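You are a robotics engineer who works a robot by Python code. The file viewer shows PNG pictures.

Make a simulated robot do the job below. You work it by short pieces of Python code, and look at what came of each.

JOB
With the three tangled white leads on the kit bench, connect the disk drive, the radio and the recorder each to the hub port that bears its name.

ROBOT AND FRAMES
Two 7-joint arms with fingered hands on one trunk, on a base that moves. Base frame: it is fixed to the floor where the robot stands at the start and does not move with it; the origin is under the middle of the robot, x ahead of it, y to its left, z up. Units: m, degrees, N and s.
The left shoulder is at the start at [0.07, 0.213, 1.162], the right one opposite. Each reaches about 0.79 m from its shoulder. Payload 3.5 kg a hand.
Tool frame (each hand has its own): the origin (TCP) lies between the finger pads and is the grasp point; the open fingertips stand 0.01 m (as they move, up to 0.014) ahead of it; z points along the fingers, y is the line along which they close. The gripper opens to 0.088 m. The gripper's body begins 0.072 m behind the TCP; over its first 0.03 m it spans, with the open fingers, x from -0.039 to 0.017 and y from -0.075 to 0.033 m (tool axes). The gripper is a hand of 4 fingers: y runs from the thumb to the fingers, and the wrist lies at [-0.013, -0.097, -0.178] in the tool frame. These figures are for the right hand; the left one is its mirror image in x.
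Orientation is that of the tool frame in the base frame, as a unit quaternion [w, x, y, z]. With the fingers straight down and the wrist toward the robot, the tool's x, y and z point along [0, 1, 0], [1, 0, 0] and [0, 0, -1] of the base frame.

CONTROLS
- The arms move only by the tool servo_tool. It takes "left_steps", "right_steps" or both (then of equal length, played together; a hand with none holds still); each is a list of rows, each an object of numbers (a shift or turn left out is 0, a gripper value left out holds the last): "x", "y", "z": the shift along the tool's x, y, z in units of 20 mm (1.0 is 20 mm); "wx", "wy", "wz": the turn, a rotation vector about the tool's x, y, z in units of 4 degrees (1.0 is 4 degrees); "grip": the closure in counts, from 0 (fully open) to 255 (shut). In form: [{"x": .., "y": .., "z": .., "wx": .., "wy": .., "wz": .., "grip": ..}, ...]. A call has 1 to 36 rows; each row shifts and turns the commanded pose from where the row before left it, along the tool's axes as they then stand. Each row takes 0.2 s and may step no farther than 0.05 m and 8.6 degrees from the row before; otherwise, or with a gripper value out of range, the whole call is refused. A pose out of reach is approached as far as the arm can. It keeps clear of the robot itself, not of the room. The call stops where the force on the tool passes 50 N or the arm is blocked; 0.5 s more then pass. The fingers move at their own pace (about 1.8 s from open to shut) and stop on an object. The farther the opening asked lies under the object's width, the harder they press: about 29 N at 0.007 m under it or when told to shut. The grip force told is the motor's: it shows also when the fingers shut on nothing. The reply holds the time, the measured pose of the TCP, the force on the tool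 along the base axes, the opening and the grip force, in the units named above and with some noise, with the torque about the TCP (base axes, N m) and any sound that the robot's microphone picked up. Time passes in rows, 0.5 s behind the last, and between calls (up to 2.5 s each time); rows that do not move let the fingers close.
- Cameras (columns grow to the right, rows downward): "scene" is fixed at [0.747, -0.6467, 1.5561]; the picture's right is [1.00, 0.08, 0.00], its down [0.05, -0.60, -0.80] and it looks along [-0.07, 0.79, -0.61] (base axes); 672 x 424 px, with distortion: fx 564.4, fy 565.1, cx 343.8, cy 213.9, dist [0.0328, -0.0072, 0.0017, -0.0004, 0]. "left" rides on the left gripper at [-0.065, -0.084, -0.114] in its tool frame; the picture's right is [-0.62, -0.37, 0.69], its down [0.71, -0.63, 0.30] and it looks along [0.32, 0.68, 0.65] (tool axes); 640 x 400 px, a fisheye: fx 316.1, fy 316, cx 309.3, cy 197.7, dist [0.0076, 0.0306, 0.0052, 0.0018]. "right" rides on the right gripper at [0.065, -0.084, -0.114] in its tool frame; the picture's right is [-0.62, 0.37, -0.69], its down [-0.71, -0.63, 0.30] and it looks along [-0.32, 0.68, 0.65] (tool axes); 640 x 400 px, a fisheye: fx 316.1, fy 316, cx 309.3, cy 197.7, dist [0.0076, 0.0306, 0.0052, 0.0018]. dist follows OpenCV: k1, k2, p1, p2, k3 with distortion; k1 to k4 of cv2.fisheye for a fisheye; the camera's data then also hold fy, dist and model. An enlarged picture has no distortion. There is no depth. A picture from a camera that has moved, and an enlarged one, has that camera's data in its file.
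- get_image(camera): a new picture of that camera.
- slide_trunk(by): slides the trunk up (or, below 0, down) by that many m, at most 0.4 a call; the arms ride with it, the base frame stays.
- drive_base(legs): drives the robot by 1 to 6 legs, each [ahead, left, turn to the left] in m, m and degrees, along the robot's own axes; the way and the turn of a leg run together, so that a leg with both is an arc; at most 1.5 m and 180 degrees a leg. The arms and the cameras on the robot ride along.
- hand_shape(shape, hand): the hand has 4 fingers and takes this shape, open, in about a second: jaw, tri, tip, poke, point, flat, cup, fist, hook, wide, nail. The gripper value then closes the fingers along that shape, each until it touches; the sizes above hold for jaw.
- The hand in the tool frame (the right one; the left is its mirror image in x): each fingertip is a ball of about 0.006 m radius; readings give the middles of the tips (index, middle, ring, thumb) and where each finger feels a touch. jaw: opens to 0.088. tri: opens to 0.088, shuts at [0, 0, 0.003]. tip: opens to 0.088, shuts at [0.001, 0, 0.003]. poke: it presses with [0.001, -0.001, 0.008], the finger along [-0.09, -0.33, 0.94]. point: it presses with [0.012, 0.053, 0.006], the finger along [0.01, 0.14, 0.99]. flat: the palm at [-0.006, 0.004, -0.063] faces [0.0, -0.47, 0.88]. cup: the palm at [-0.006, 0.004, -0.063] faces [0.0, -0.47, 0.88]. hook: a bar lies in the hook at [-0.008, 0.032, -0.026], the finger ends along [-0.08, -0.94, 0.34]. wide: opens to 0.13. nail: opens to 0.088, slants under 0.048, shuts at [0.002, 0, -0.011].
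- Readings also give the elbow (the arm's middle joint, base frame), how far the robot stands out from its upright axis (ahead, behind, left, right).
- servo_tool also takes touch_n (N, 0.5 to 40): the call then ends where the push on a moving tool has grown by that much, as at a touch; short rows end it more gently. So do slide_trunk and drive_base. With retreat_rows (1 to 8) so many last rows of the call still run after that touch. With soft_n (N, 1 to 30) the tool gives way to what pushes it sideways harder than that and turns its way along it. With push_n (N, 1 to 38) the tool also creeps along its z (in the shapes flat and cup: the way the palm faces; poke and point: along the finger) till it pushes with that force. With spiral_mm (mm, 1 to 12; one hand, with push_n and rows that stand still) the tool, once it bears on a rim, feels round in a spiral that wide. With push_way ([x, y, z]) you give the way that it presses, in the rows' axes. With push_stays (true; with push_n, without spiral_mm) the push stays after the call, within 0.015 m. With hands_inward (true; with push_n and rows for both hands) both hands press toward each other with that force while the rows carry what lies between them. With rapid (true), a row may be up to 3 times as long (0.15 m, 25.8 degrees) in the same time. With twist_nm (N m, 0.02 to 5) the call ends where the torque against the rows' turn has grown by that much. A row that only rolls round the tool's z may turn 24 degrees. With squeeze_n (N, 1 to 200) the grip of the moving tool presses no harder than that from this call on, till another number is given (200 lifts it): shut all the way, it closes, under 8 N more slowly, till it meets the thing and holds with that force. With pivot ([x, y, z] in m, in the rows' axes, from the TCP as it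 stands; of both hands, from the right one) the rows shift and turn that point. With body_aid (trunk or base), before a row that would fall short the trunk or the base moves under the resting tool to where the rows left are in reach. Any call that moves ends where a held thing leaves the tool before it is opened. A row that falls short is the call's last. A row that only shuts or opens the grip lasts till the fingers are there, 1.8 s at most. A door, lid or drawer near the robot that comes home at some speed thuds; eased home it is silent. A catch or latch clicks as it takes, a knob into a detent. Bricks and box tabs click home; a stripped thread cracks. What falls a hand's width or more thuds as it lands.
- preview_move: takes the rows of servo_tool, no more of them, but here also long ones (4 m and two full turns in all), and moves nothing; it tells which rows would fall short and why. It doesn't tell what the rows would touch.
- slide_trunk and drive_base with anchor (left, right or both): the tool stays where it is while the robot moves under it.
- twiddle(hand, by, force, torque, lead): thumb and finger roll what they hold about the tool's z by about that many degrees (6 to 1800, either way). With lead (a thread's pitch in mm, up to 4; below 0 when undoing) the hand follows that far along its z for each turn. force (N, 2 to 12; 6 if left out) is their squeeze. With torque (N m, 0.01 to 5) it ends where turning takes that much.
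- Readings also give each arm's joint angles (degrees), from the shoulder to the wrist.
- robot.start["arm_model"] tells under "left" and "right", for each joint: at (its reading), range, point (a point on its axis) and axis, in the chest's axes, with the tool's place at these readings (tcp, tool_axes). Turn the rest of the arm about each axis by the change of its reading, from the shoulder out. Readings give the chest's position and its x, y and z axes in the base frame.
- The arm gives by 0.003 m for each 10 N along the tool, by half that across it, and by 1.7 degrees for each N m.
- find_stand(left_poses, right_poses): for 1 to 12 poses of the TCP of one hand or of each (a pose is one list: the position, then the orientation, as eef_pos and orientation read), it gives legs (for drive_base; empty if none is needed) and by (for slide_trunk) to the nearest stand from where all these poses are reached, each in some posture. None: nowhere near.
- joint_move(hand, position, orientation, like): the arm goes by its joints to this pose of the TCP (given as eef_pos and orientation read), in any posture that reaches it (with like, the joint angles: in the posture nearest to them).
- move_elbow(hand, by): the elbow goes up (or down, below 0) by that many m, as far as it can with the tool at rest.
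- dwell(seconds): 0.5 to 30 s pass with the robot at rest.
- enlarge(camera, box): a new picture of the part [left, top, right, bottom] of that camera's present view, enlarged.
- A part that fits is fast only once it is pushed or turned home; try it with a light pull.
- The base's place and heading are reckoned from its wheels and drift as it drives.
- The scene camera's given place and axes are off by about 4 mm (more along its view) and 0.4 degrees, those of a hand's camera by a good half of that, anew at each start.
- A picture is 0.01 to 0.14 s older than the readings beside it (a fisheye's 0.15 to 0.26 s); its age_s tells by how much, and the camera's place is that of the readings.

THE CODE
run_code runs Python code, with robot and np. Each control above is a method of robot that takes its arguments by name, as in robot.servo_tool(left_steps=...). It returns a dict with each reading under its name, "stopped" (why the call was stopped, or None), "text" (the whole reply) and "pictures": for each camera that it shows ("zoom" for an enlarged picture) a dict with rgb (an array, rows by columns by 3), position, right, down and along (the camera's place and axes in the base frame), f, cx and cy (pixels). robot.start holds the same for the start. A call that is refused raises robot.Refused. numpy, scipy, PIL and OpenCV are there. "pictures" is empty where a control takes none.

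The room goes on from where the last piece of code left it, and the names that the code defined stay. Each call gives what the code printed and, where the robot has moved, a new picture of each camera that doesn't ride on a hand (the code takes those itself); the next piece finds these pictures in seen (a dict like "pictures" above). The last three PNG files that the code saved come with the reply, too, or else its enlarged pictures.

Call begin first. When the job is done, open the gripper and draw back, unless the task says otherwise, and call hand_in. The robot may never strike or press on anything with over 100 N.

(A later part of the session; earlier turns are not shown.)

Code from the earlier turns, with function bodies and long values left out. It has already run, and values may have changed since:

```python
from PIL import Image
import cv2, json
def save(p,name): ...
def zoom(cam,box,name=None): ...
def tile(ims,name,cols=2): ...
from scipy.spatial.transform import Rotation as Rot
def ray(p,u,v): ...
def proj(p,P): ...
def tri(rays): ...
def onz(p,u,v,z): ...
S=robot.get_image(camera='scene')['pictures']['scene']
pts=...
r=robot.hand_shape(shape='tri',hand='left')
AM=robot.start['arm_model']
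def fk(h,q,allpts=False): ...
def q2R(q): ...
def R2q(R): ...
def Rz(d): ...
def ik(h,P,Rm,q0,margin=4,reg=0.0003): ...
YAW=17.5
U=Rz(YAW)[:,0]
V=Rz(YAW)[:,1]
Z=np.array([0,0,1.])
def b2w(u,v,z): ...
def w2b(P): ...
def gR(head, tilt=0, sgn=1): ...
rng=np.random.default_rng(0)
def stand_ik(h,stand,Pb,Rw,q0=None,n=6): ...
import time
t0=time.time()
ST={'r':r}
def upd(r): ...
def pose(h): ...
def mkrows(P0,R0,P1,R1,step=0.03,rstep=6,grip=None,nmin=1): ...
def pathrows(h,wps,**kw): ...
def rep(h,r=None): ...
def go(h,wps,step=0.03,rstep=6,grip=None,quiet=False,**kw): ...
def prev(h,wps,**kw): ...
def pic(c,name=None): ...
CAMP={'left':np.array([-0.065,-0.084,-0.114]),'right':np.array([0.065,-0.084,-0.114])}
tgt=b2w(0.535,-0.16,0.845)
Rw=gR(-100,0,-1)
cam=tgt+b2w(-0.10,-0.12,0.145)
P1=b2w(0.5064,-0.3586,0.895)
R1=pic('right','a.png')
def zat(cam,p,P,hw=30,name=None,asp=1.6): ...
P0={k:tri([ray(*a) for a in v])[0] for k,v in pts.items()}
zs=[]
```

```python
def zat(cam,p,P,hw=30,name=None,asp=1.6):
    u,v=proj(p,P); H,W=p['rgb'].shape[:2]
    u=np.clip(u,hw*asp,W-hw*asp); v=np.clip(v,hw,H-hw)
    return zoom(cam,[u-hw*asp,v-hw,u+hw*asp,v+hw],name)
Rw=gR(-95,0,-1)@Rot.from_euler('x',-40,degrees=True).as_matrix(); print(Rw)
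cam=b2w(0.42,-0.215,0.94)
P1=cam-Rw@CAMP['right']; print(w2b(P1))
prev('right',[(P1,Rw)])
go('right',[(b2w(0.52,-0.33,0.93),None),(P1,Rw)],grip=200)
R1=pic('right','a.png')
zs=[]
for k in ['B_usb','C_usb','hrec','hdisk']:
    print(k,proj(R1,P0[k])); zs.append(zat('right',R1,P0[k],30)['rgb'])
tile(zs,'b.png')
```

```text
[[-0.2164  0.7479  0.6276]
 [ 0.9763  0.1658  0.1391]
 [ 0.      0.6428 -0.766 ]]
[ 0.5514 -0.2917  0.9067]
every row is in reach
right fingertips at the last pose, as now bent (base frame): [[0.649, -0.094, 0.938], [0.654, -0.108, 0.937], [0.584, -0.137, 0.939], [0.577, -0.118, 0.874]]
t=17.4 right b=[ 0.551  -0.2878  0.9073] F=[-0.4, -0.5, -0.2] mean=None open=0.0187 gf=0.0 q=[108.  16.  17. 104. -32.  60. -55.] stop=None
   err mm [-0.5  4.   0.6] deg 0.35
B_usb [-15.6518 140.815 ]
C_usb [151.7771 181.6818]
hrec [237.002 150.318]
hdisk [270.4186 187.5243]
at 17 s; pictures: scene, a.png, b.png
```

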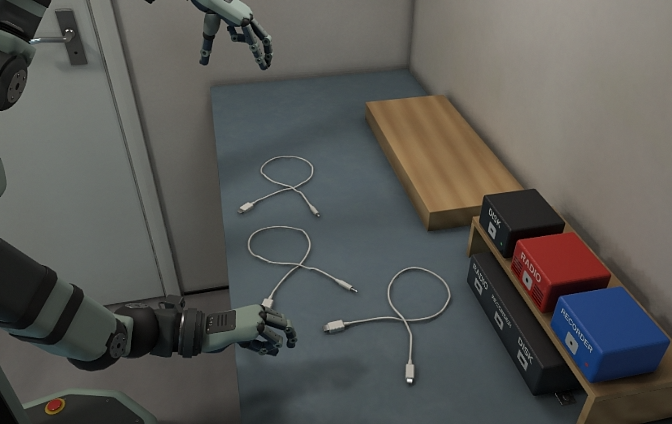

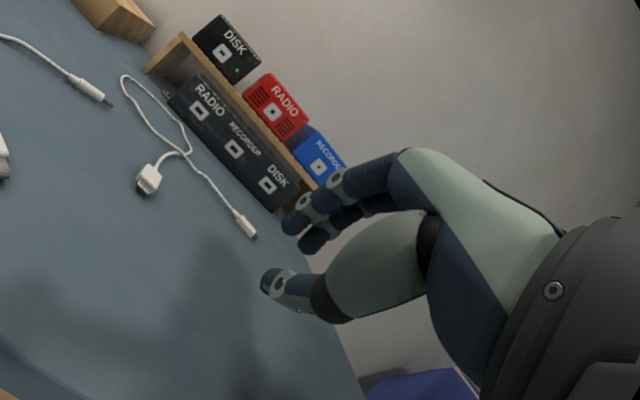

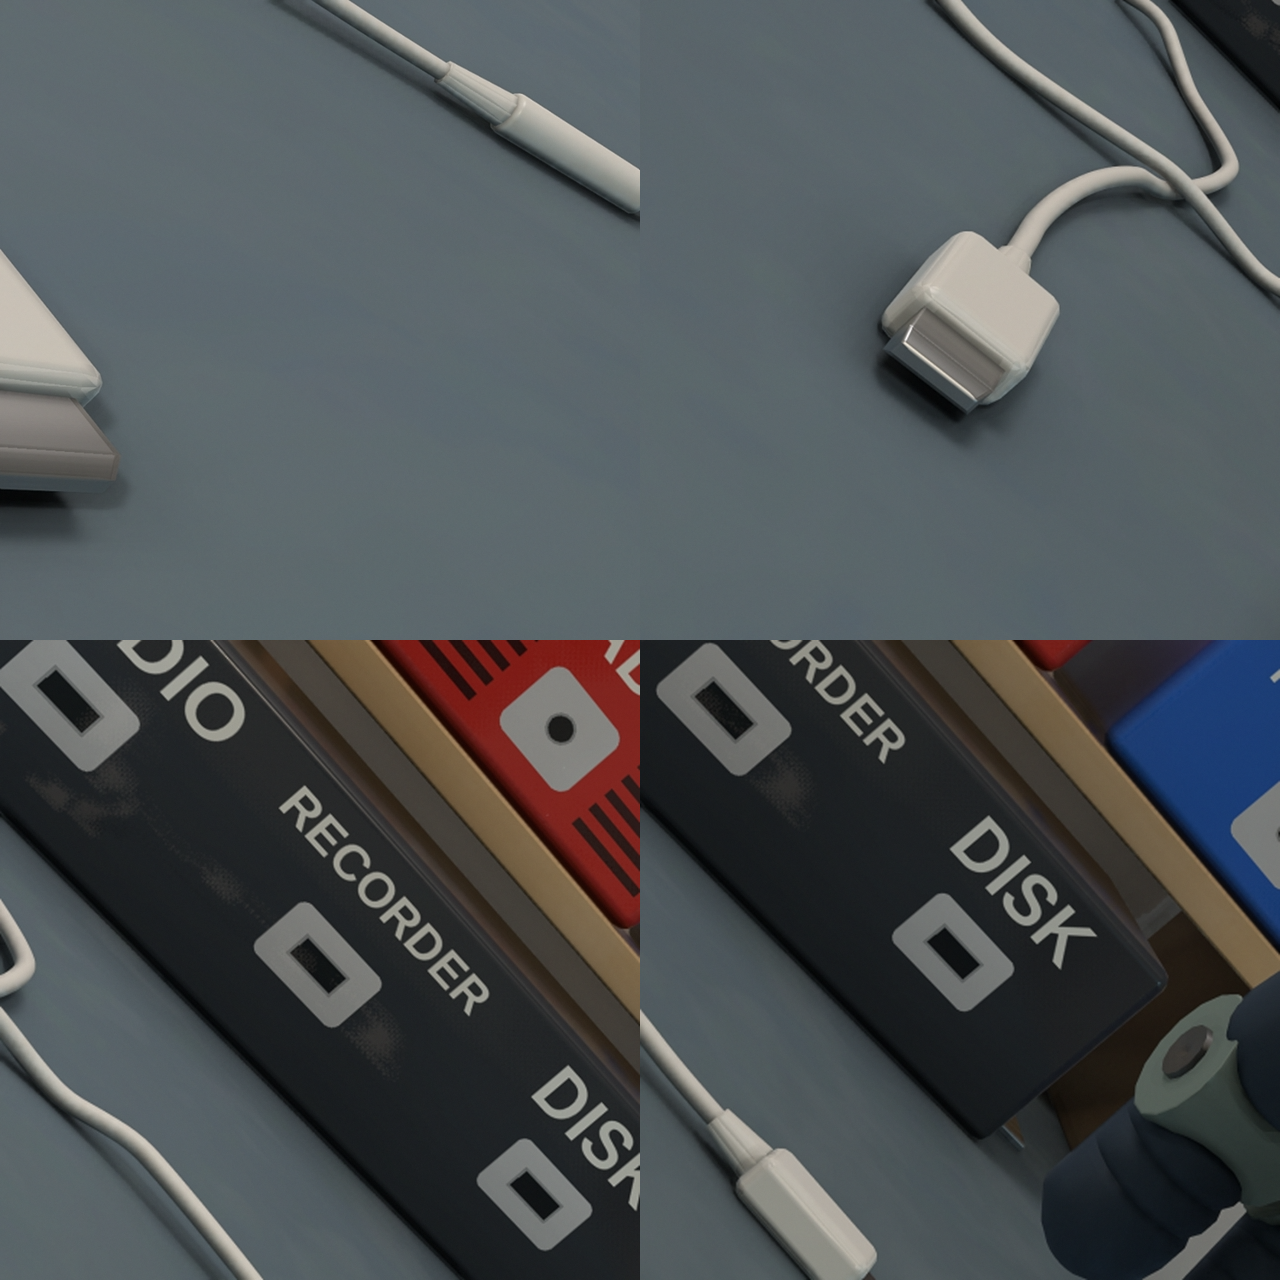

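```python
for i in range(2):
    upd(robot.dwell(seconds=0.7)); rep('right'); print(w2b(pose('right')[0]-P1)*1000)
upd(robot.servo_tool(right_steps=[{}])); print(w2b(pose('right')[0]-P1)*1000)
upd(robot.dwell(seconds=0.7)); print(w2b(pose('right')[0]-P1)*1000)
go('right',[(P1,Rw)])
upd(robot.dwell(seconds=0.7)); print(w2b(pose('right')[0]-P1)*1000)
print(ST['r']['text'])
```

```text
t=18.1 right b=[ 0.5511 -0.2879  0.9074] F=[0.9, 0.6, -0.8] mean=[-0.34, 0.2, -0.18] open=0.0187 gf=0.0 q=[108.  16.  17. 104. -32.  60. -55.] stop=None
[-0.288   3.891   0.7349]
t=18.8 right b=[ 0.5512 -0.2879  0.9074] F=[0.0, -0.2, 0.1] mean=[-0.02, 0.34, -0.2] open=0.0187 gf=0.0 q=[108.  16.  17. 104. -32.  60. -55.] stop=None
[-0.1926  3.8609  0.7349]
[-0.1926  3.8609  0.7349]
[-0.288   3.891   0.7349]
t=20.6 right b=[ 0.5518 -0.2928  0.906 ] F=[0.1, 0.0, 0.9] mean=None open=0.0187 gf=0.1 q=[109.  16.  16. 103. -33.  59. -55.] stop=None
   err mm [ 0.4 -1.  -0.7] deg 0.59
[ 0.3969 -1.253  -0.5651]
t: 21.3
left_eef_pos: [0.4994, 0.2169, 1.1987]
left_orientation: [0.0, 0.707, 0.707, 0.0]
left_wrist_force: [-0.8, -0.4, 0.7]
left_mean force: [0.07, -0.1, 0.09]
left_ft_torque: [0.0, 0.01, 0.04]
left_opening: 0.0871
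left_grasp_force: 0.1
left_shape: tri
left_fingertips: [[-0.0072, 0.0478, 0.0032], [0.008, 0.0502, 0.0029], [0.0205, -0.0056, -0.0452], [0.0003, -0.0503, 0.0007]]
left_joint angles: [156.6, 37.3, 54.3, 102.0, 68.9, -19.2, -29.0]
left_elbow: [0.1844, 0.3713, 1.3828]
right_eef_pos: [0.6144, -0.1135, 0.9061]
right_orientation: [0.216, 0.585, 0.735, 0.266]
right_wrist_force: [0.3, 0.6, 1.1]
right_mean force: [0.02, -0.19, -0.17]
right_ft_torque: [-0.01, 0.0, -0.02]
right_opening: 0.0187
right_grasp_force: 0.1
right_shape: tri
right_fingertips: [[0.0071, 0.0164, 0.0023], [-0.0072, 0.0145, 0.0031], [-0.0207, -0.006, -0.0463], [0.0003, -0.0158, 0.0034]]
right_joint angles: [108.8, 16.3, 16.0, 103.3, -33.0, 59.1, -55.4]
right_elbow: [0.3471, -0.2876, 1.2295]
trunk travel left (down, up): [-0.725, 0.115]
robot x, y, heading: [0.0022, -0.001, -0.2]
stands out: [0.643, 0.265, 0.45, 0.352]
chest position: [0.0029, 0.0007, 1.1625]
chest axes: [[1.0, 0.0, -0.0032], [0.0, 1.0, -0.0004], [0.0032, 0.0004, 1.0]]
at 21 s; pictures: scene
```

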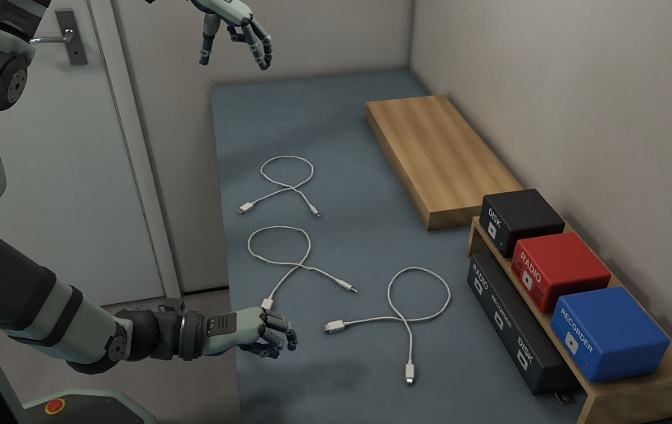

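```python
go('right',[(b2w(0.47,-0.33,1.0),gR(-107,0,-1))])
def base():
    x,y,h=ST['r']['robot x, y, heading']; b=w2b(np.array([x,y,0])); return np.array([b[0],b[1],h-YAW])
def drive_to(u,v,hd,**kw):
    x,y,h=ST['r']['robot x, y, heading']; d=Rz(h).T@(b2w(u,v,0)-np.array([x,y,0]))
    legs=[]
    dh=hd+YAW-h
    if np.hypot(d[0],d[1])>0.003: legs.append([float(d[0]),float(d[1]),0])
    if abs(dh)>0.3: legs.append([0,0,float(dh)])
    r=upd(robot.drive_base(legs=legs,**kw)); print('base',base(),r['stopped'],r['stands out']); return r
drive_to(0.14,-0.05,0)
rep('right');rep('left')
R1=pic('right','a.png')
```

```text
t=23.1 right b=[ 0.4702 -0.3302  1.0001] F=[-0.4, 0.4, 0.3] mean=None open=0.0187 gf=0.0 q=[135.  29.  42. 110.  45.   7. -15.] stop=None
   err mm [ 0.2 -0.2  0.1] deg 0.43
base [ 0.1371 -0.0495  0.7   ] None [0.595, 0.265, 0.45, 0.412]
t=26.1 right b=[ 0.688  -0.2171  1.0008] F=[-0.9, -0.3, 0.6] mean=None open=0.0187 gf=0.0 q=[135.  29.  42. 109.  45.   7. -16.] stop=None
t=26.1 left b=[0.6362 0.1722 1.1989] F=[0.4, 0.0, -1.0] mean=None open=0.0871 gf=0.1 q=[157.  37.  54. 102.  69. -19. -29.] stop=None
at 26 s; pictures: scene, a.png
```

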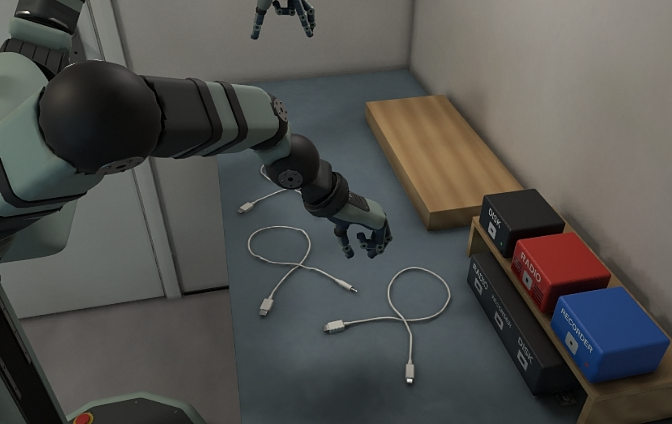

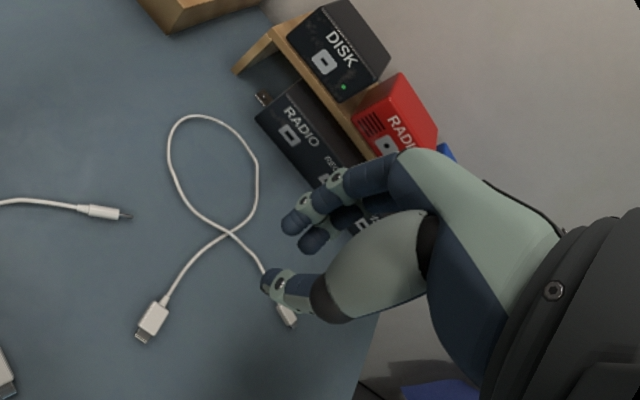

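```python
def projN(p,Ps):
    f=p['f']; fy=p.get('fy',f)
    R_=np.array([p['right'],p['down'],p['along']]); c=(Ps-p['position'])@R_.T
    if p.get('dist') is not None and p.get('model')=='fisheye':
        r=np.hypot(c[...,0],c[...,1])+1e-12; th=np.arctan2(r,c[...,2]); k=p['dist']
        td=th*(1+k[0]*th**2+k[1]*th**4+k[2]*th**6+k[3]*th**8)
        return np.stack([f*td*c[...,0]/r+p['cx'],fy*td*c[...,1]/r+p['cy']],-1)
    x=c[...,0]/c[...,2];y=c[...,1]/c[...,2]
    if p.get('dist') is not None:
        k1,k2,p1,p2,k3=p['dist']; r2=x*x+y*y; s=1+k1*r2+k2*r2**2+k3*r2**3
        x,y=x*s+2*p1*x*y+p2*(r2+2*x*x), y*s+p1*(r2+2*y*y)+2*p2*x*y
    return np.stack([f*x+p['cx'],fy*y+p['cy']],-1)
def ortho(p,uc,vc,z,half=0.03,n=600,grid=0.01,gain=1.3):
    # top view: up = +u, left = +v
    s=np.linspace(half,-half,n); uu,vv=np.meshgrid(uc+s,vc+s,indexing='ij')
    Ps=uu[...,None]*U+vv[...,None]*V+Z*z
    m=projN(p,Ps).astype(np.float32)
    im=cv2.remap(np.ascontiguousarray(p['rgb']),m[...,0],m[...,1],cv2.INTER_CUBIC)
    im=np.clip(im*gain,0,255).astype(np.uint8)
    ov=im.copy()
    for g in np.arange(np.ceil((uc-half)/grid),np.floor((uc+half)/grid)+1)*grid:
        y=int(round((uc+half-g)/(2*half)*(n-1))); cv2.line(ov,(0,y),(n,y),(255,255,0),1); cv2.putText(im,f'{g:.3f}',(2,y-2),0,0.4,(255,255,0),1)
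    for g in np.arange(np.ceil((vc-half)/grid),np.floor((vc+half)/grid)+1)*grid:
        x=int(round((vc+half-g)/(2*half)*(n-1))); cv2.line(ov,(x,0),(x,n),(255,255,0),1); cv2.putText(im,f'{g:.3f}',(x+2,12),0,0.4,(255,255,0),1)
    return cv2.addWeighted(im,0.8,ov,0.2,0)
go('right',[(b2w(0.62,-0.31,0.875),gR(-90,0,-1))],grip=190)
R2=pic('right'); Z2=zat('right',R2,P0['C_usb'],50)
r=go('right',[(b2w(0.62,-0.31,0.84),None)],step=0.002,touch_n=2)
print(r['text'][:200]); print(r['right_fingertips'])
P,Rm=pose('right'); print([w2b(P+Rm@np.array(t)) for t in r['right_fingertips']])
go('right',[(b2w(0.62,-0.31,0.90),None)])
tile([ortho(Z2,0.65,-0.22,0.849),ortho(R1,0.65,-0.22,0.849)],'a.png')
```

```text
t=27.8 right b=[ 0.6197 -0.3116  0.8737] F=[-0.1, -0.3, -0.1] mean=None open=0.0217 gf=0.0 q=[127.  49.  27. 122.  30.  28. -34.] stop=None
   err mm [-0.3 -1.6 -1.3] deg 0.32
t=31.0 right b=[ 0.6202 -0.3092  0.8502] F=[0.1, -0.2, 0.2] mean=None open=0.0218 gf=0.0 q=[122.  48.  27. 120.  27.  31. -35.] stop=stopped in row 14 (right hand): the force on the tool changed by as much as was asked; the commanded pose now lies on the row's line, as far along as the tool got
   err mm [ 0.2  0.8 10.2] deg 0.16
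t: 31.0
left_eef_pos: [0.557, 0.3553, 1.1999]
left_orientation: [-0.001, 0.589, 0.808, -0.001]
left_wrist_force: [0.3, -0.3, -0.1]
left_ft_torque: [-0.01, 0.0, -0.01]
left_opening: 0.0871
left_grasp_f
[[0.0067, 0.0169, 0.0032], [-0.0077, 0.0174, 0.0032], [-0.0207, -0.006, -0.0463], [-0.0001, -0.018, 0.004]]
[array([ 0.6371, -0.3025,  0.847 ]), array([ 0.6376, -0.3169,  0.8469]), array([ 0.6144, -0.3301,  0.8964]), array([ 0.6022, -0.3093,  0.8462])]
t=31.9 right b=[ 0.6204 -0.31    0.8992] F=[0.2, -0.7, -0.4] mean=None open=0.022 gf=0.0 q=[132.  49.  26. 123.  34.  25. -31.] stop=None
   err mm [ 0.4 -0.  -0.8] deg 0.0
at 32 s; pictures: scene, a.png
```

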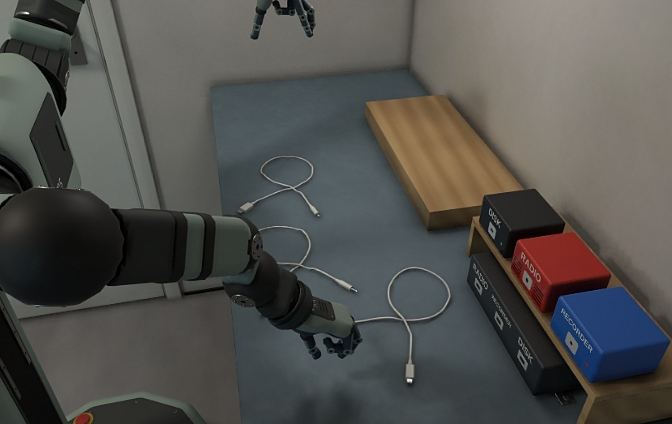

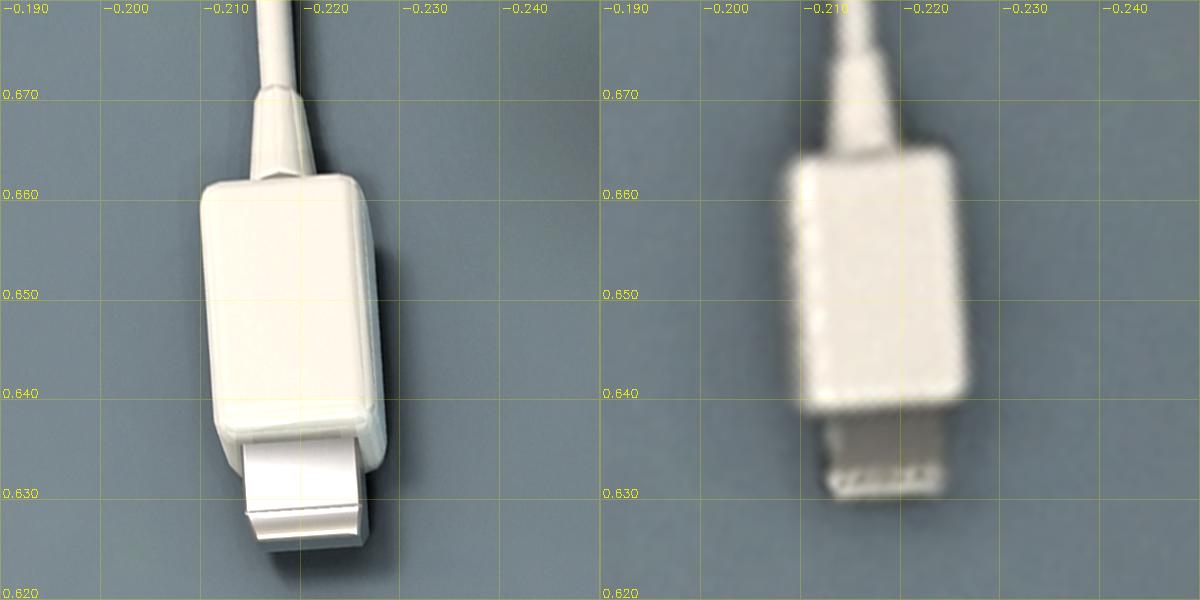

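```python
Rg=gR(-175.8,0,-1)
Pg=b2w(0.651,-0.2185,0.885)
prev('right',[(Pg,Rg),(b2w(0.651,-0.2185,0.85),Rg),(b2w(0.63,-0.28,0.89),gR(-90,0,-1)),(b2w(0.68,-0.36,0.89),gR(-10,0,-1))])
go('right',[(Pg,Rg)],grip=165)
R3=pic('right','b.png'); Z3=zat('right',R3,b2w(0.65,-0.2185,0.849),60)
tile([ortho(Z2,0.65,-0.22,0.849),ortho(Z3,0.65,-0.22,0.849)],'a.png')
print(ST['r']['right_fingertips'])
```

```text
every row is in reach
right fingertips at the last pose, as now bent (base frame): [[0.747, -0.123, 0.888], [0.761, -0.122, 0.888], [0.778, -0.142, 0.937], [0.759, -0.157, 0.888]]
t=35.8 right b=[ 0.6517 -0.2181  0.8845] F=[0.2, 0.0, 0.4] mean=None open=0.0295 gf=0.0 q=[115.  -9.  31.  83.  71. -25.  72.] stop=None
   err mm [ 0.7  0.4 -0.5] deg 0.58
[[0.0068, 0.021, 0.0027], [-0.007, 0.0221, 0.0027], [-0.0207, -0.006, -0.0463], [0.0007, -0.0221, 0.0015]]
at 36 s; pictures: scene, b.png, a.png
```

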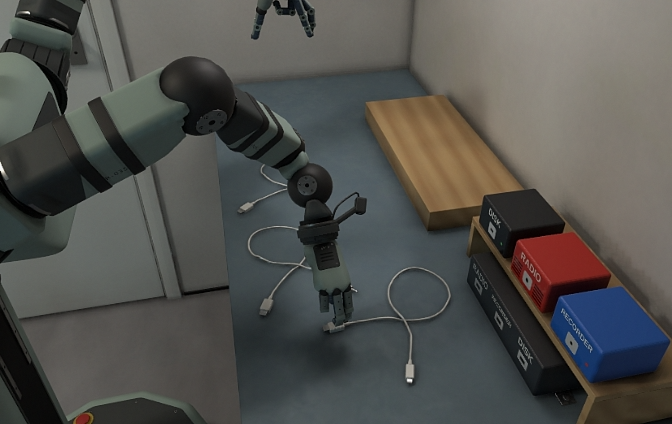

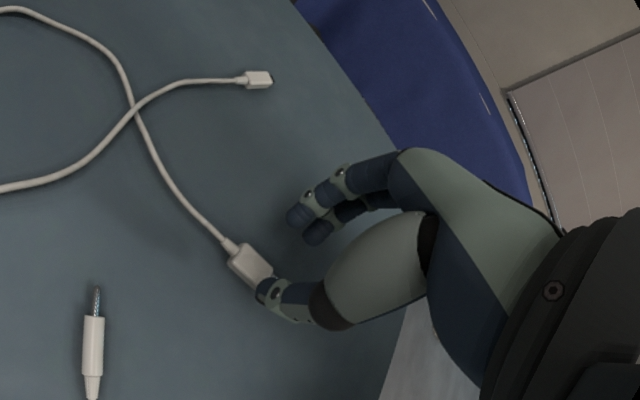

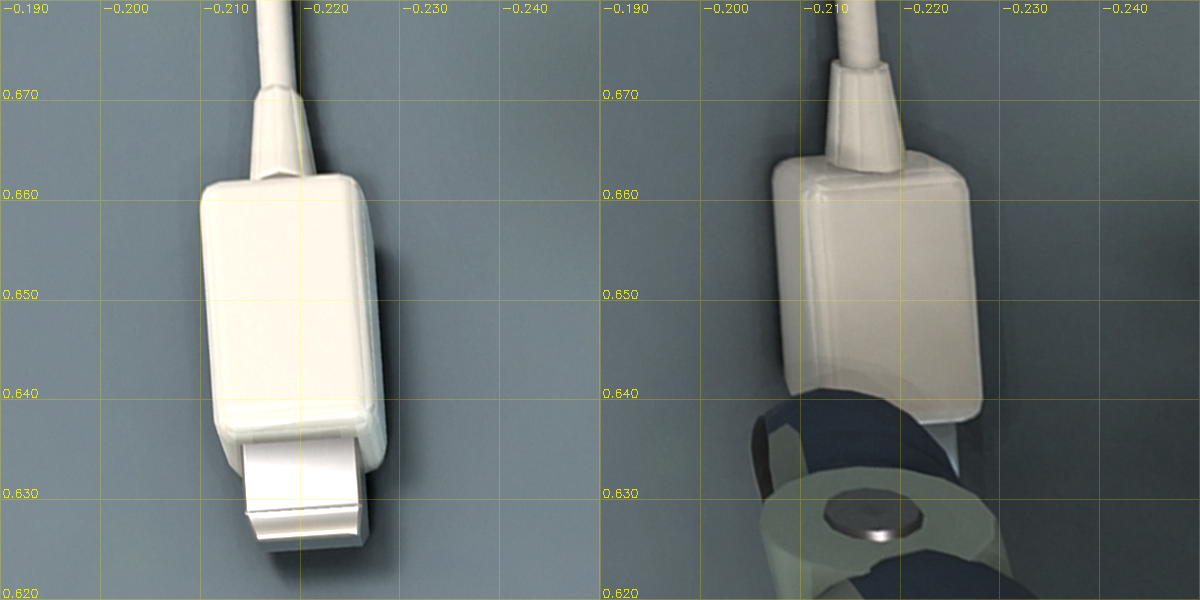

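```python
def tips(h):
    P,Rm=pose(h); return np.array([w2b(P+Rm@np.array(t)) for t in ST['r'][h+'_fingertips']])
def touchtxt(h):
    return [l for l in ST['r']['text'].split('\n') if 'touch' in l or 'sound' in l or 'heard' in l]
def shift(h,db,n=1,grip=None,quiet=False,**kw):
    P,Rm=pose(h); d=Rm.T@b2w(*db)/0.02/n
    row=dict(x=float(d[0]),y=float(d[1]),z=float(d[2]))
    if grip is not None: row['grip']=int(grip)
    r=upd(robot.servo_tool(**{h+'_steps':[row]*n},**kw))
    if not quiet: rep(h)
    return r
def grip(h,g,**kw):
    r=upd(robot.servo_tool(**{h+'_steps':[{'grip':int(g)},{},{}]},**kw)); rep(h); print(r[h+'_fingertips'],touchtxt(h)); return r
go('right',[(b2w(0.650,-0.219,0.858),Rg)])
shift('right',(0,0,-0.014),n=14,touch_n=2); print(tips('right'))
shift('right',(0,0,0.0005))
grip('right',255,squeeze_n=20); print(tips('right'))
shift('right',(0,0,0.024),n=3); print(ST['r']['text'])
R4=pic('right'); z1=zat('right',R4,pose('right')[0],50); z2=zat('scene',S,pose('right')[0],30)
tile([z1['rgb'],z2['rgb']],'a.png')
```

```text
t=36.6 right b=[ 0.6488 -0.2197  0.8587] F=[-0.7, 0.1, 0.4] mean=None open=0.0295 gf=0.1 q=[111.  -9.  30.  82.  69. -24.  73.] stop=None
   err mm [-1.2 -0.7  0.7] deg 0.58
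t=39.3 right b=[ 0.6493 -0.2201  0.8508] F=[0.7, 0.2, 0.3] mean=None open=0.0296 gf=0.1 q=[110.  -9.  30.  80.  69. -23.  73.] stop=stopped in row 11 (right hand): the force on the tool changed by as much as was asked; the commanded pose now lies on the row's line, as far along as the tool got
[[ 0.6575 -0.2406  0.848 ]
 [ 0.6438 -0.2426  0.848 ]
 [ 0.6283 -0.2158  0.8972]
 [ 0.6484 -0.198   0.8494]]
t=39.9 right b=[ 0.6482 -0.2177  0.8505] F=[-0.1, 0.3, 0.4] mean=None open=0.0296 gf=0.1 q=[110.  -9.  30.  81.  69. -23.  74.] stop=None
t=41.8 right b=[ 0.6481 -0.2178  0.8504] F=[0.0, 0.3, 0.0] mean=[0.21, 0.01, 0.09] open=0.0107 gf=20.2 q=[110.  -9.  30.  81.  69. -23.  74.] stop=None
[[0.006, 0.0116, 0.0027], [-0.0071, 0.0118, 0.0032], [-0.0203, -0.0058, -0.0518], [0.0004, -0.0122, 0.0019]] ['right_touch: [[0.006, 0.0073, 0.0032], [-0.0064, 0.0077, 0.0033], -, [0.0012, -0.009, 0.0015]]']
[[ 0.6549 -0.2289  0.8476]
 [ 0.6418 -0.23    0.8471]
 [ 0.6276 -0.2137  0.9023]
 [ 0.6477 -0.2056  0.8486]]
t=42.8 right b=[ 0.6494 -0.2204  0.8748] F=[-0.3, 0.8, 0.3] mean=None open=0.0107 gf=20.0 q=[114.  -9.  31.  83.  70. -25.  73.] stop=None
t: 42.8
left_eef_pos: [0.5555, 0.357, 1.1997]
left_orientation: [0.0, 0.589, 0.808, -0.001]
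left_wrist_force: [0.9, -0.7, -0.5]
left_ft_torque: [0.0, -0.03, -0.02]
left_opening: 0.0871
left_grasp_force: 0.1
left_shape: tri
left_fingertips: [[-0.0072, 0.0478, 0.0032], [0.008, 0.0502, 0.0029], [0.0205, -0.0056, -0.0452], [0.0003, -0.0503, 0.0007]]
left_joint angles: [156.7, 37.2, 54.3, 101.8, 68.9, -19.4, -29.2]
left_elbow: [0.2077, 0.4081, 1.3823]
right_eef_pos: [0.6856, -0.0149, 0.8748]
right_orientation: [-0.003, 0.983, 0.185, -0.002]
right_wrist_force: [-0.3, 0.8, 0.3]
right_ft_torque: [-0.01, -0.03, -0.03]
right_opening: 0.0107
right_grasp_force: 20.0
right_shape: tri
right_fingertips: [[0.006, 0.0116, 0.0027], [-0.0067, 0.0117, 0.0039], [-0.0214, -0.0047, -0.0545], [0.0004, -0.0122, 0.0019]]
right_touch: [[0.0062, 0.0081, 0.0029], [-0.0069, 0.0079, 0.0025], -, [0.0001, -0.0094, 0.0016]]
right_joint angles: [113.8, -8.6, 30.8, 82.7, 69.8, -24.8, 72.6]
right_elbow: [0.5228, -0.0454, 1.2536]
right joints allow a turn about the tool's z of: [130.0, -310.0]
trunk travel left (down, up): [-0.725, 0.115]
robot x, y, heading: [0.1456, -0.0059, 18.2]
stands out: [0.587, 0.265, 0.45, 0.272]
chest position: [0.1506, -0.0013, 1.1613]
chest axes: [[0.9516, 0.3072, -0.0032], [-0.3072, 0.9516, -0.001], [0.0027, 0.0019, 1.0]]
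at 43 s; pictures: scene, a.png
```

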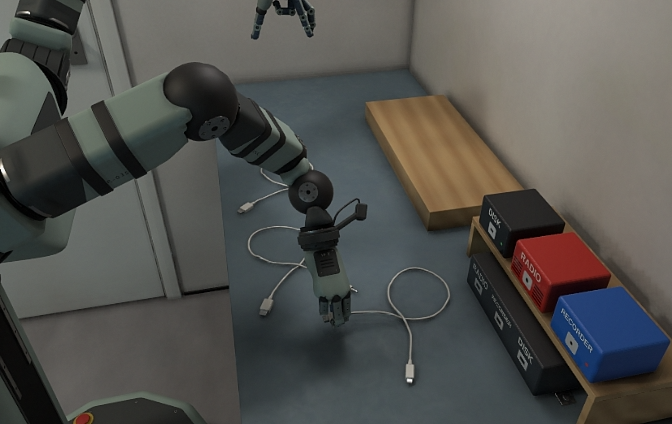

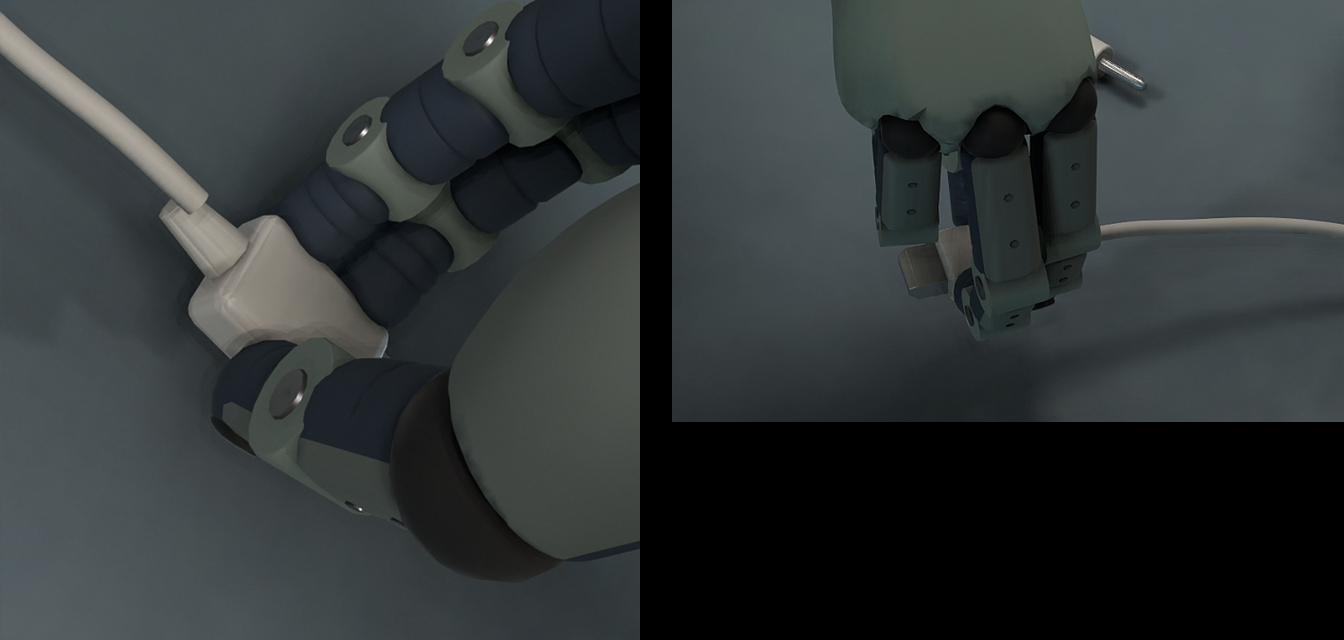

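```python
def boxedges(x0,x1,w,t):
    c=np.array([[x,y,z] for x in (x0,x1) for y in (-w/2,w/2) for z in (-t/2,t/2)])
    return [(c[i],c[j]) for i in range(8) for j in range(i+1,8) if bin(i^j).count('1')==1]
# plug frame: x toward the tip, z up, origin at the body's middle
USBA=boxedges(-0.0125,0.0125,0.016,0.008)+boxedges(0.0125,0.0245,0.012,0.0045)+[(np.array([-0.0125,0,0]),np.array([-0.0215,0,0]))]
def overlay(p,P,Rm,edges,col=(0,255,0),gain=1.4,im=None):
    im=np.clip(p['rgb']*gain,0,255).astype(np.uint8).copy() if im is None else im
    for a,b in edges:
        m=projN(p,np.array([P+Rm@a,P+Rm@b]))
        cv2.line(im,tuple(int(x) for x in np.round(m[0]*16)),tuple(int(x) for x in np.round(m[1]*16)),col,1,cv2.LINE_AA,4)
    return im
Pp=b2w(0.6495,-0.219,0.844); Rp=Rz(YAW-175.8)
P,Rm=pose('right')
Pq=P+Rm@np.array([-0.001,0,0.005]); Rq=Rm@np.diag([-1,1,-1.])
tile([overlay(Z2,Pp,Rp,USBA,gain=1),overlay(Z3,Pp,Rp,USBA),overlay(z1,Pq,Rq,USBA),overlay(z2,Pq,Rq,USBA)],'a.png')
```

```text
at 43 s; pictures: a.png
```

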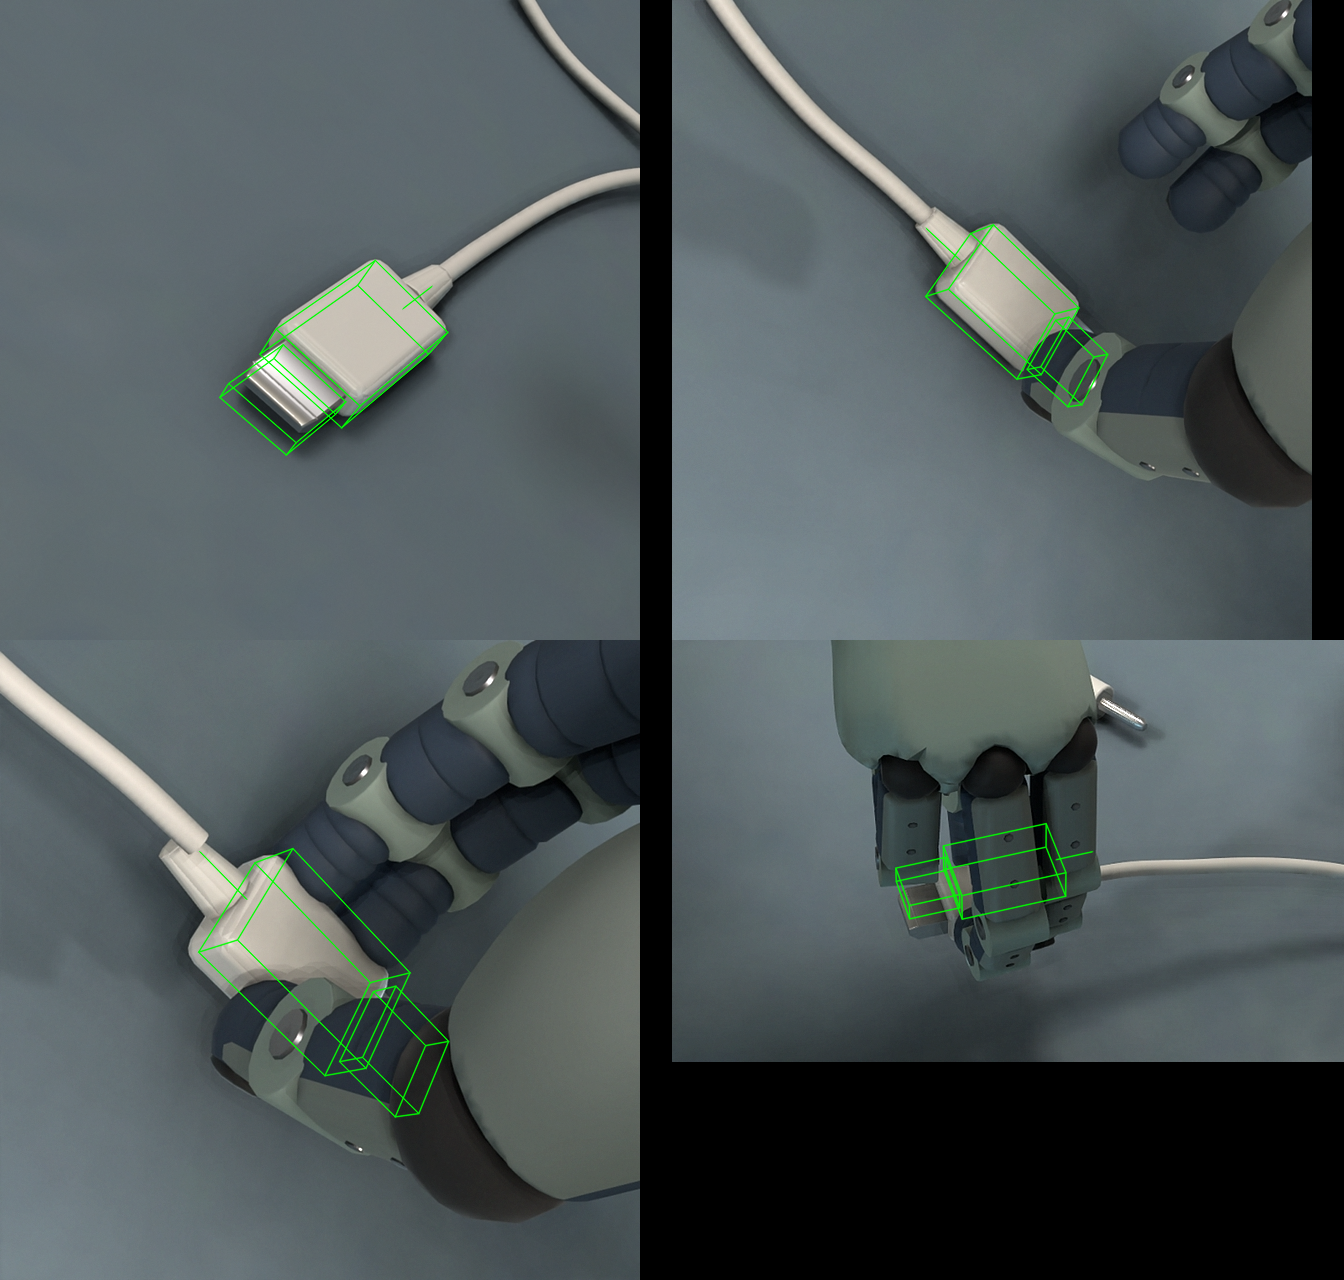

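```python
go('right',[(b2w(0.635,-0.27,0.88),gR(-110,0,-1)),(b2w(0.655,-0.33,0.88),gR(-50,0,-1)),(b2w(0.69,-0.37,0.88),gR(0,0,-1))],rstep=5)
print(ST['r']['right_fingertips'],touchtxt('right'))
R4=pic('right','b.png'); Lp=pic('left','a.png')
```

```text
t=51.9 right b=[ 0.6907 -0.3689  0.8796] F=[0.2, -0.6, 0.1] mean=None open=0.0103 gf=20.2 q=[106.  34.   9.  55. -33. -64. -90.] stop=None
   err mm [ 0.7  1.1 -0.4] deg 0.27
[[0.0069, 0.0109, 0.0026], [-0.0085, 0.0111, 0.0035], [-0.0214, -0.0047, -0.0545], [0.0013, -0.0131, 0.0025]] ['right_touch: [[0.0071, 0.0084, 0.0036], [-0.0065, 0.0072, 0.0036], -, [0.0008, -0.0081, 0.0017]]']
at 52 s; pictures: scene, b.png, a.png
```

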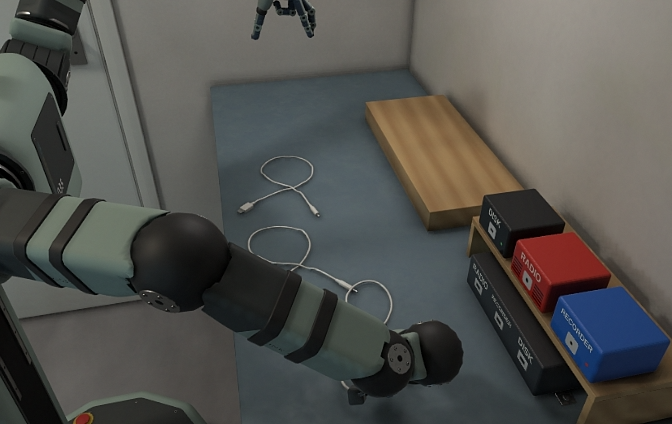

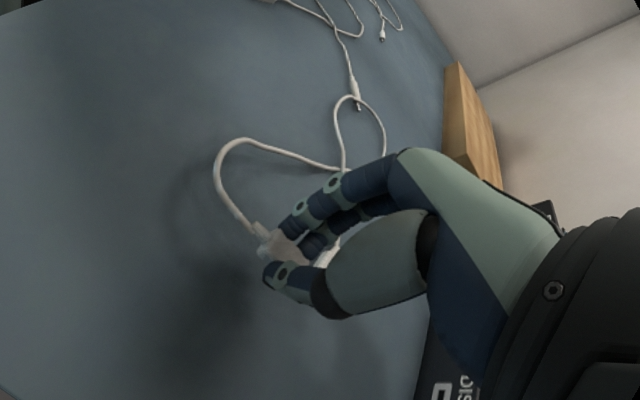

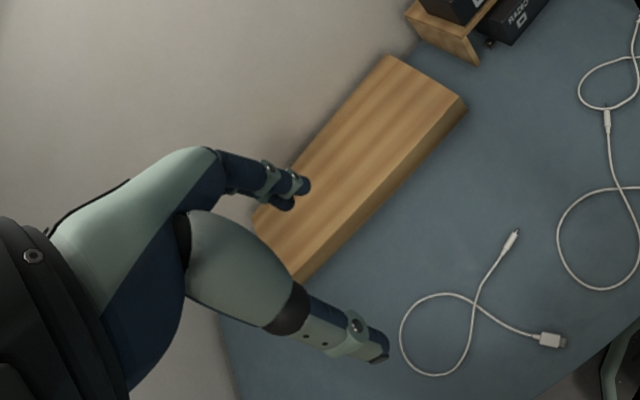

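```python
CAMR={}
for h,p in (('left',Lp),('right',R4)):
    P,Rm=pose(h); CAMR[h]=Rm.T@np.array([p['right'],p['down'],p['along']]).T; print(h,Rm.T@(p['position']-P),CAMR[h].T)
def lookpose(h,camb,tgtb,Rref,pix=None):
    pix=pix or ((450,150) if h=='left' else (190,150))
    p=dict(position=np.zeros(3),right=CAMR[h][:,0],down=CAMR[h][:,1],along=CAMR[h][:,2],f=316.1,fy=316.,cx=309.3,cy=197.7,dist=[0.0076,0.0306,0.0052,0.0018],model='fisheye')
    d0=Rref@ray(p,*pix)[1]; d1=b2w(*tgtb)-b2w(*camb); d1/=np.linalg.norm(d1)
    ax=np.cross(d0,d1); a=np.arctan2(np.linalg.norm(ax),d0@d1)
    Rn=Rot.from_rotvec(ax/np.linalg.norm(ax)*a).as_matrix()@Rref
    return b2w(*camb)-Rn@CAMP[h],Rn
P1,R1_=lookpose('left',(0.58,-0.03,1.2),(0.7,-0.25,0.84),pose('left')[1]); print(w2b(P1))
prev('left',[(P1,R1_)])
go('left',[(P1,R1_)],grip=220)
Lp=pic('left','a.png'); zl=zat('left',Lp,b2w(0.7,-0.28,0.85),110)
Image.fromarray(ortho(zl,0.72,-0.27,0.843,half=0.2,n=800,grid=0.05)).save('b.png')
```

```text
left [-0.0632 -0.0835 -0.1119] [[-0.6202 -0.3681  0.6927]
 [ 0.7138 -0.631   0.3038]
 [ 0.3251  0.6829  0.6541]]
right [ 0.064  -0.084  -0.1133] [[-0.6205  0.3691 -0.6919]
 [-0.7139 -0.6308  0.3038]
 [-0.3244  0.6824  0.6549]]
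[ 0.6421 -0.0331  1.0571]
every row is in reach
left fingertips at the last pose, as now bent (base frame): [[0.669, 0.155, 1.048], [0.67, 0.168, 1.042], [0.621, 0.199, 1.091], [0.572, 0.161, 1.064]]
t=54.8 left b=[ 0.6432 -0.0323  1.0567] F=[-0.9, -0.7, 0.5] mean=None open=0.0132 gf=0.0 q=[127.  27.  64. 102.  43. -14. -14.] stop=None
   err mm [ 1.   0.8 -0.4] deg 0.34
at 55 s; pictures: scene, a.png, b.png
```

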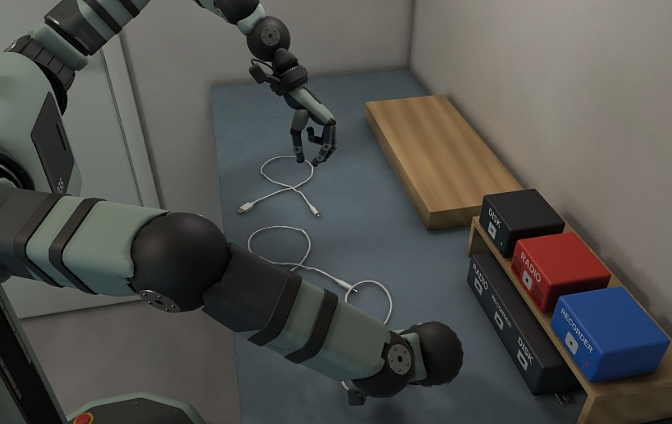

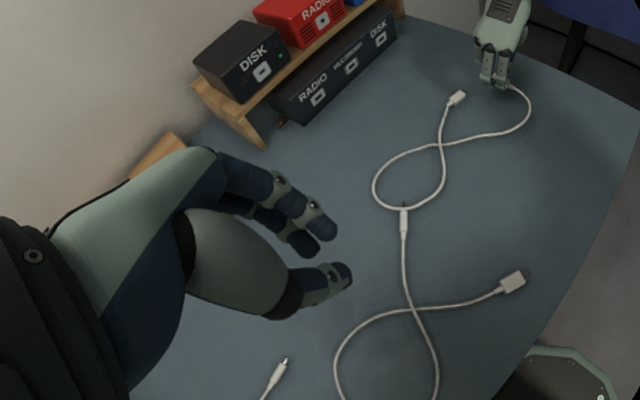

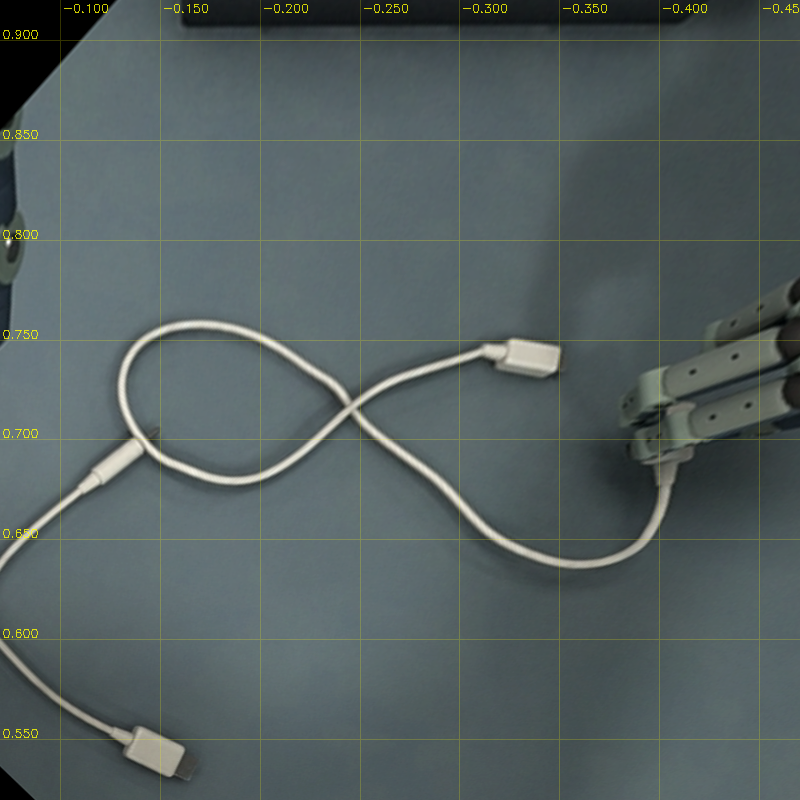

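```python
go('right',[(b2w(0.715,-0.405,0.862),gR(-5,0,-1))])
shift('right',(0,0,-0.016),n=8,touch_n=2)
upd(robot.servo_tool(right_steps=[{'grip':g} for g in (215,205,195,180,160)]+[{}])); rep('right')
shift('right',(0,0,0.06),n=4)
go('right',[(b2w(0.6,-0.42,0.95),gR(-50,0,-1))])
def over(cam,uc,vc,half=0.2,name='b.png',hw=110):
    p=pic(cam); z=zat(cam,p,b2w(uc,vc,0.845),hw)
    im=ortho(z,uc,vc,0.843,half=half,n=800,grid=0.05)
    if name: Image.fromarray(im).save(name)
    return im
over('left',0.72,-0.27);
```

```text
t=56.2 right b=[ 0.7169 -0.4053  0.8614] F=[0.0, 0.1, 0.1] mean=None open=0.0104 gf=20.3 q=[ 92.  36.  24.  34. -28. -73. -91.] stop=None
   err mm [ 1.9 -0.3 -0.6] deg 0.38
t=58.3 right b=[ 0.7153 -0.4045  0.8506] F=[0.5, 0.7, 1.4] mean=None open=0.0105 gf=19.8 q=[ 89.  36.  26.  32. -27. -74. -92.] stop=stopped in row 8 (right hand): the force on the tool changed by as much as was asked; the commanded pose now lies on the row's line, as far along as the tool got
t=60.5 right b=[ 0.715  -0.4045  0.8508] F=[0.3, -0.9, 0.4] mean=[0.21, -0.02, 0.89] open=0.0335 gf=0.1 q=[ 90.  36.  25.  33. -27. -73. -92.] stop=None
t=61.7 right b=[ 0.7151 -0.4047  0.9099] F=[0.3, 0.6, -0.2] mean=None open=0.0335 gf=0.1 q=[102.  37.  18.  41. -30. -74. -87.] stop=None
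t=63.9 right b=[ 0.5997 -0.4198  0.9497] F=[-0.4, -0.6, 0.2] mean=None open=0.0335 gf=0.1 q=[152.  38. -25. 107. -22. -22. -73.] stop=None
   err mm [-0.3  0.2 -0.3] deg 0.49
at 64 s; pictures: scene, b.png
```

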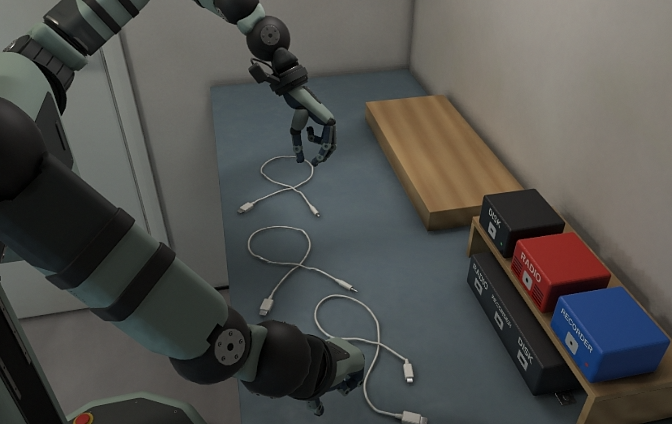

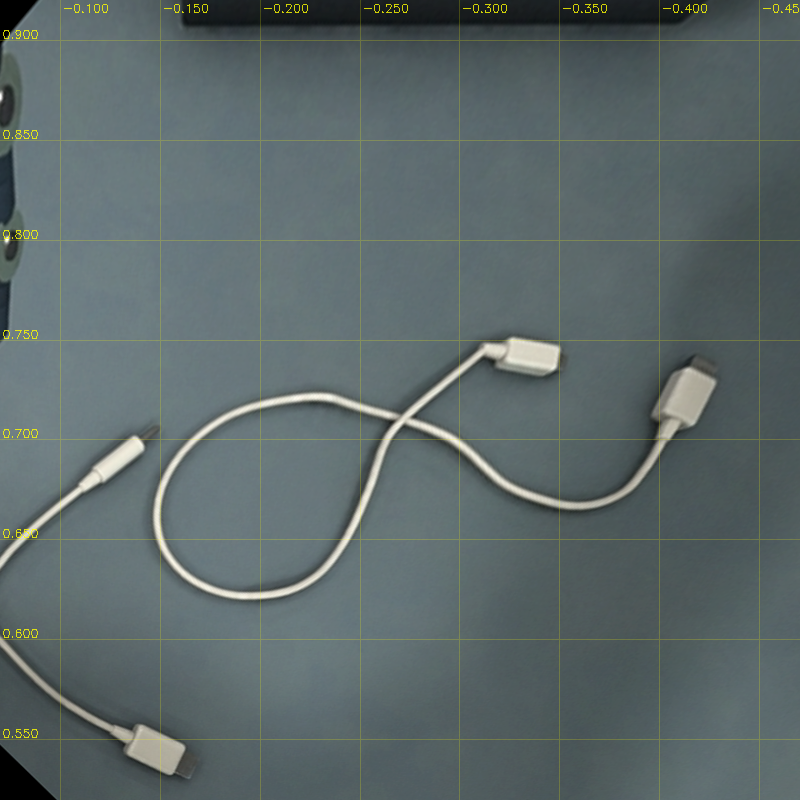

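```python
S=pic('scene')
Image.fromarray(ortho(zoom('scene',[200,130,480,424]),0.75,-0.05,0.843,half=0.42,n=1000,grid=0.05)).save('a.png')
```

```text
at 64 s; pictures: a.png
```

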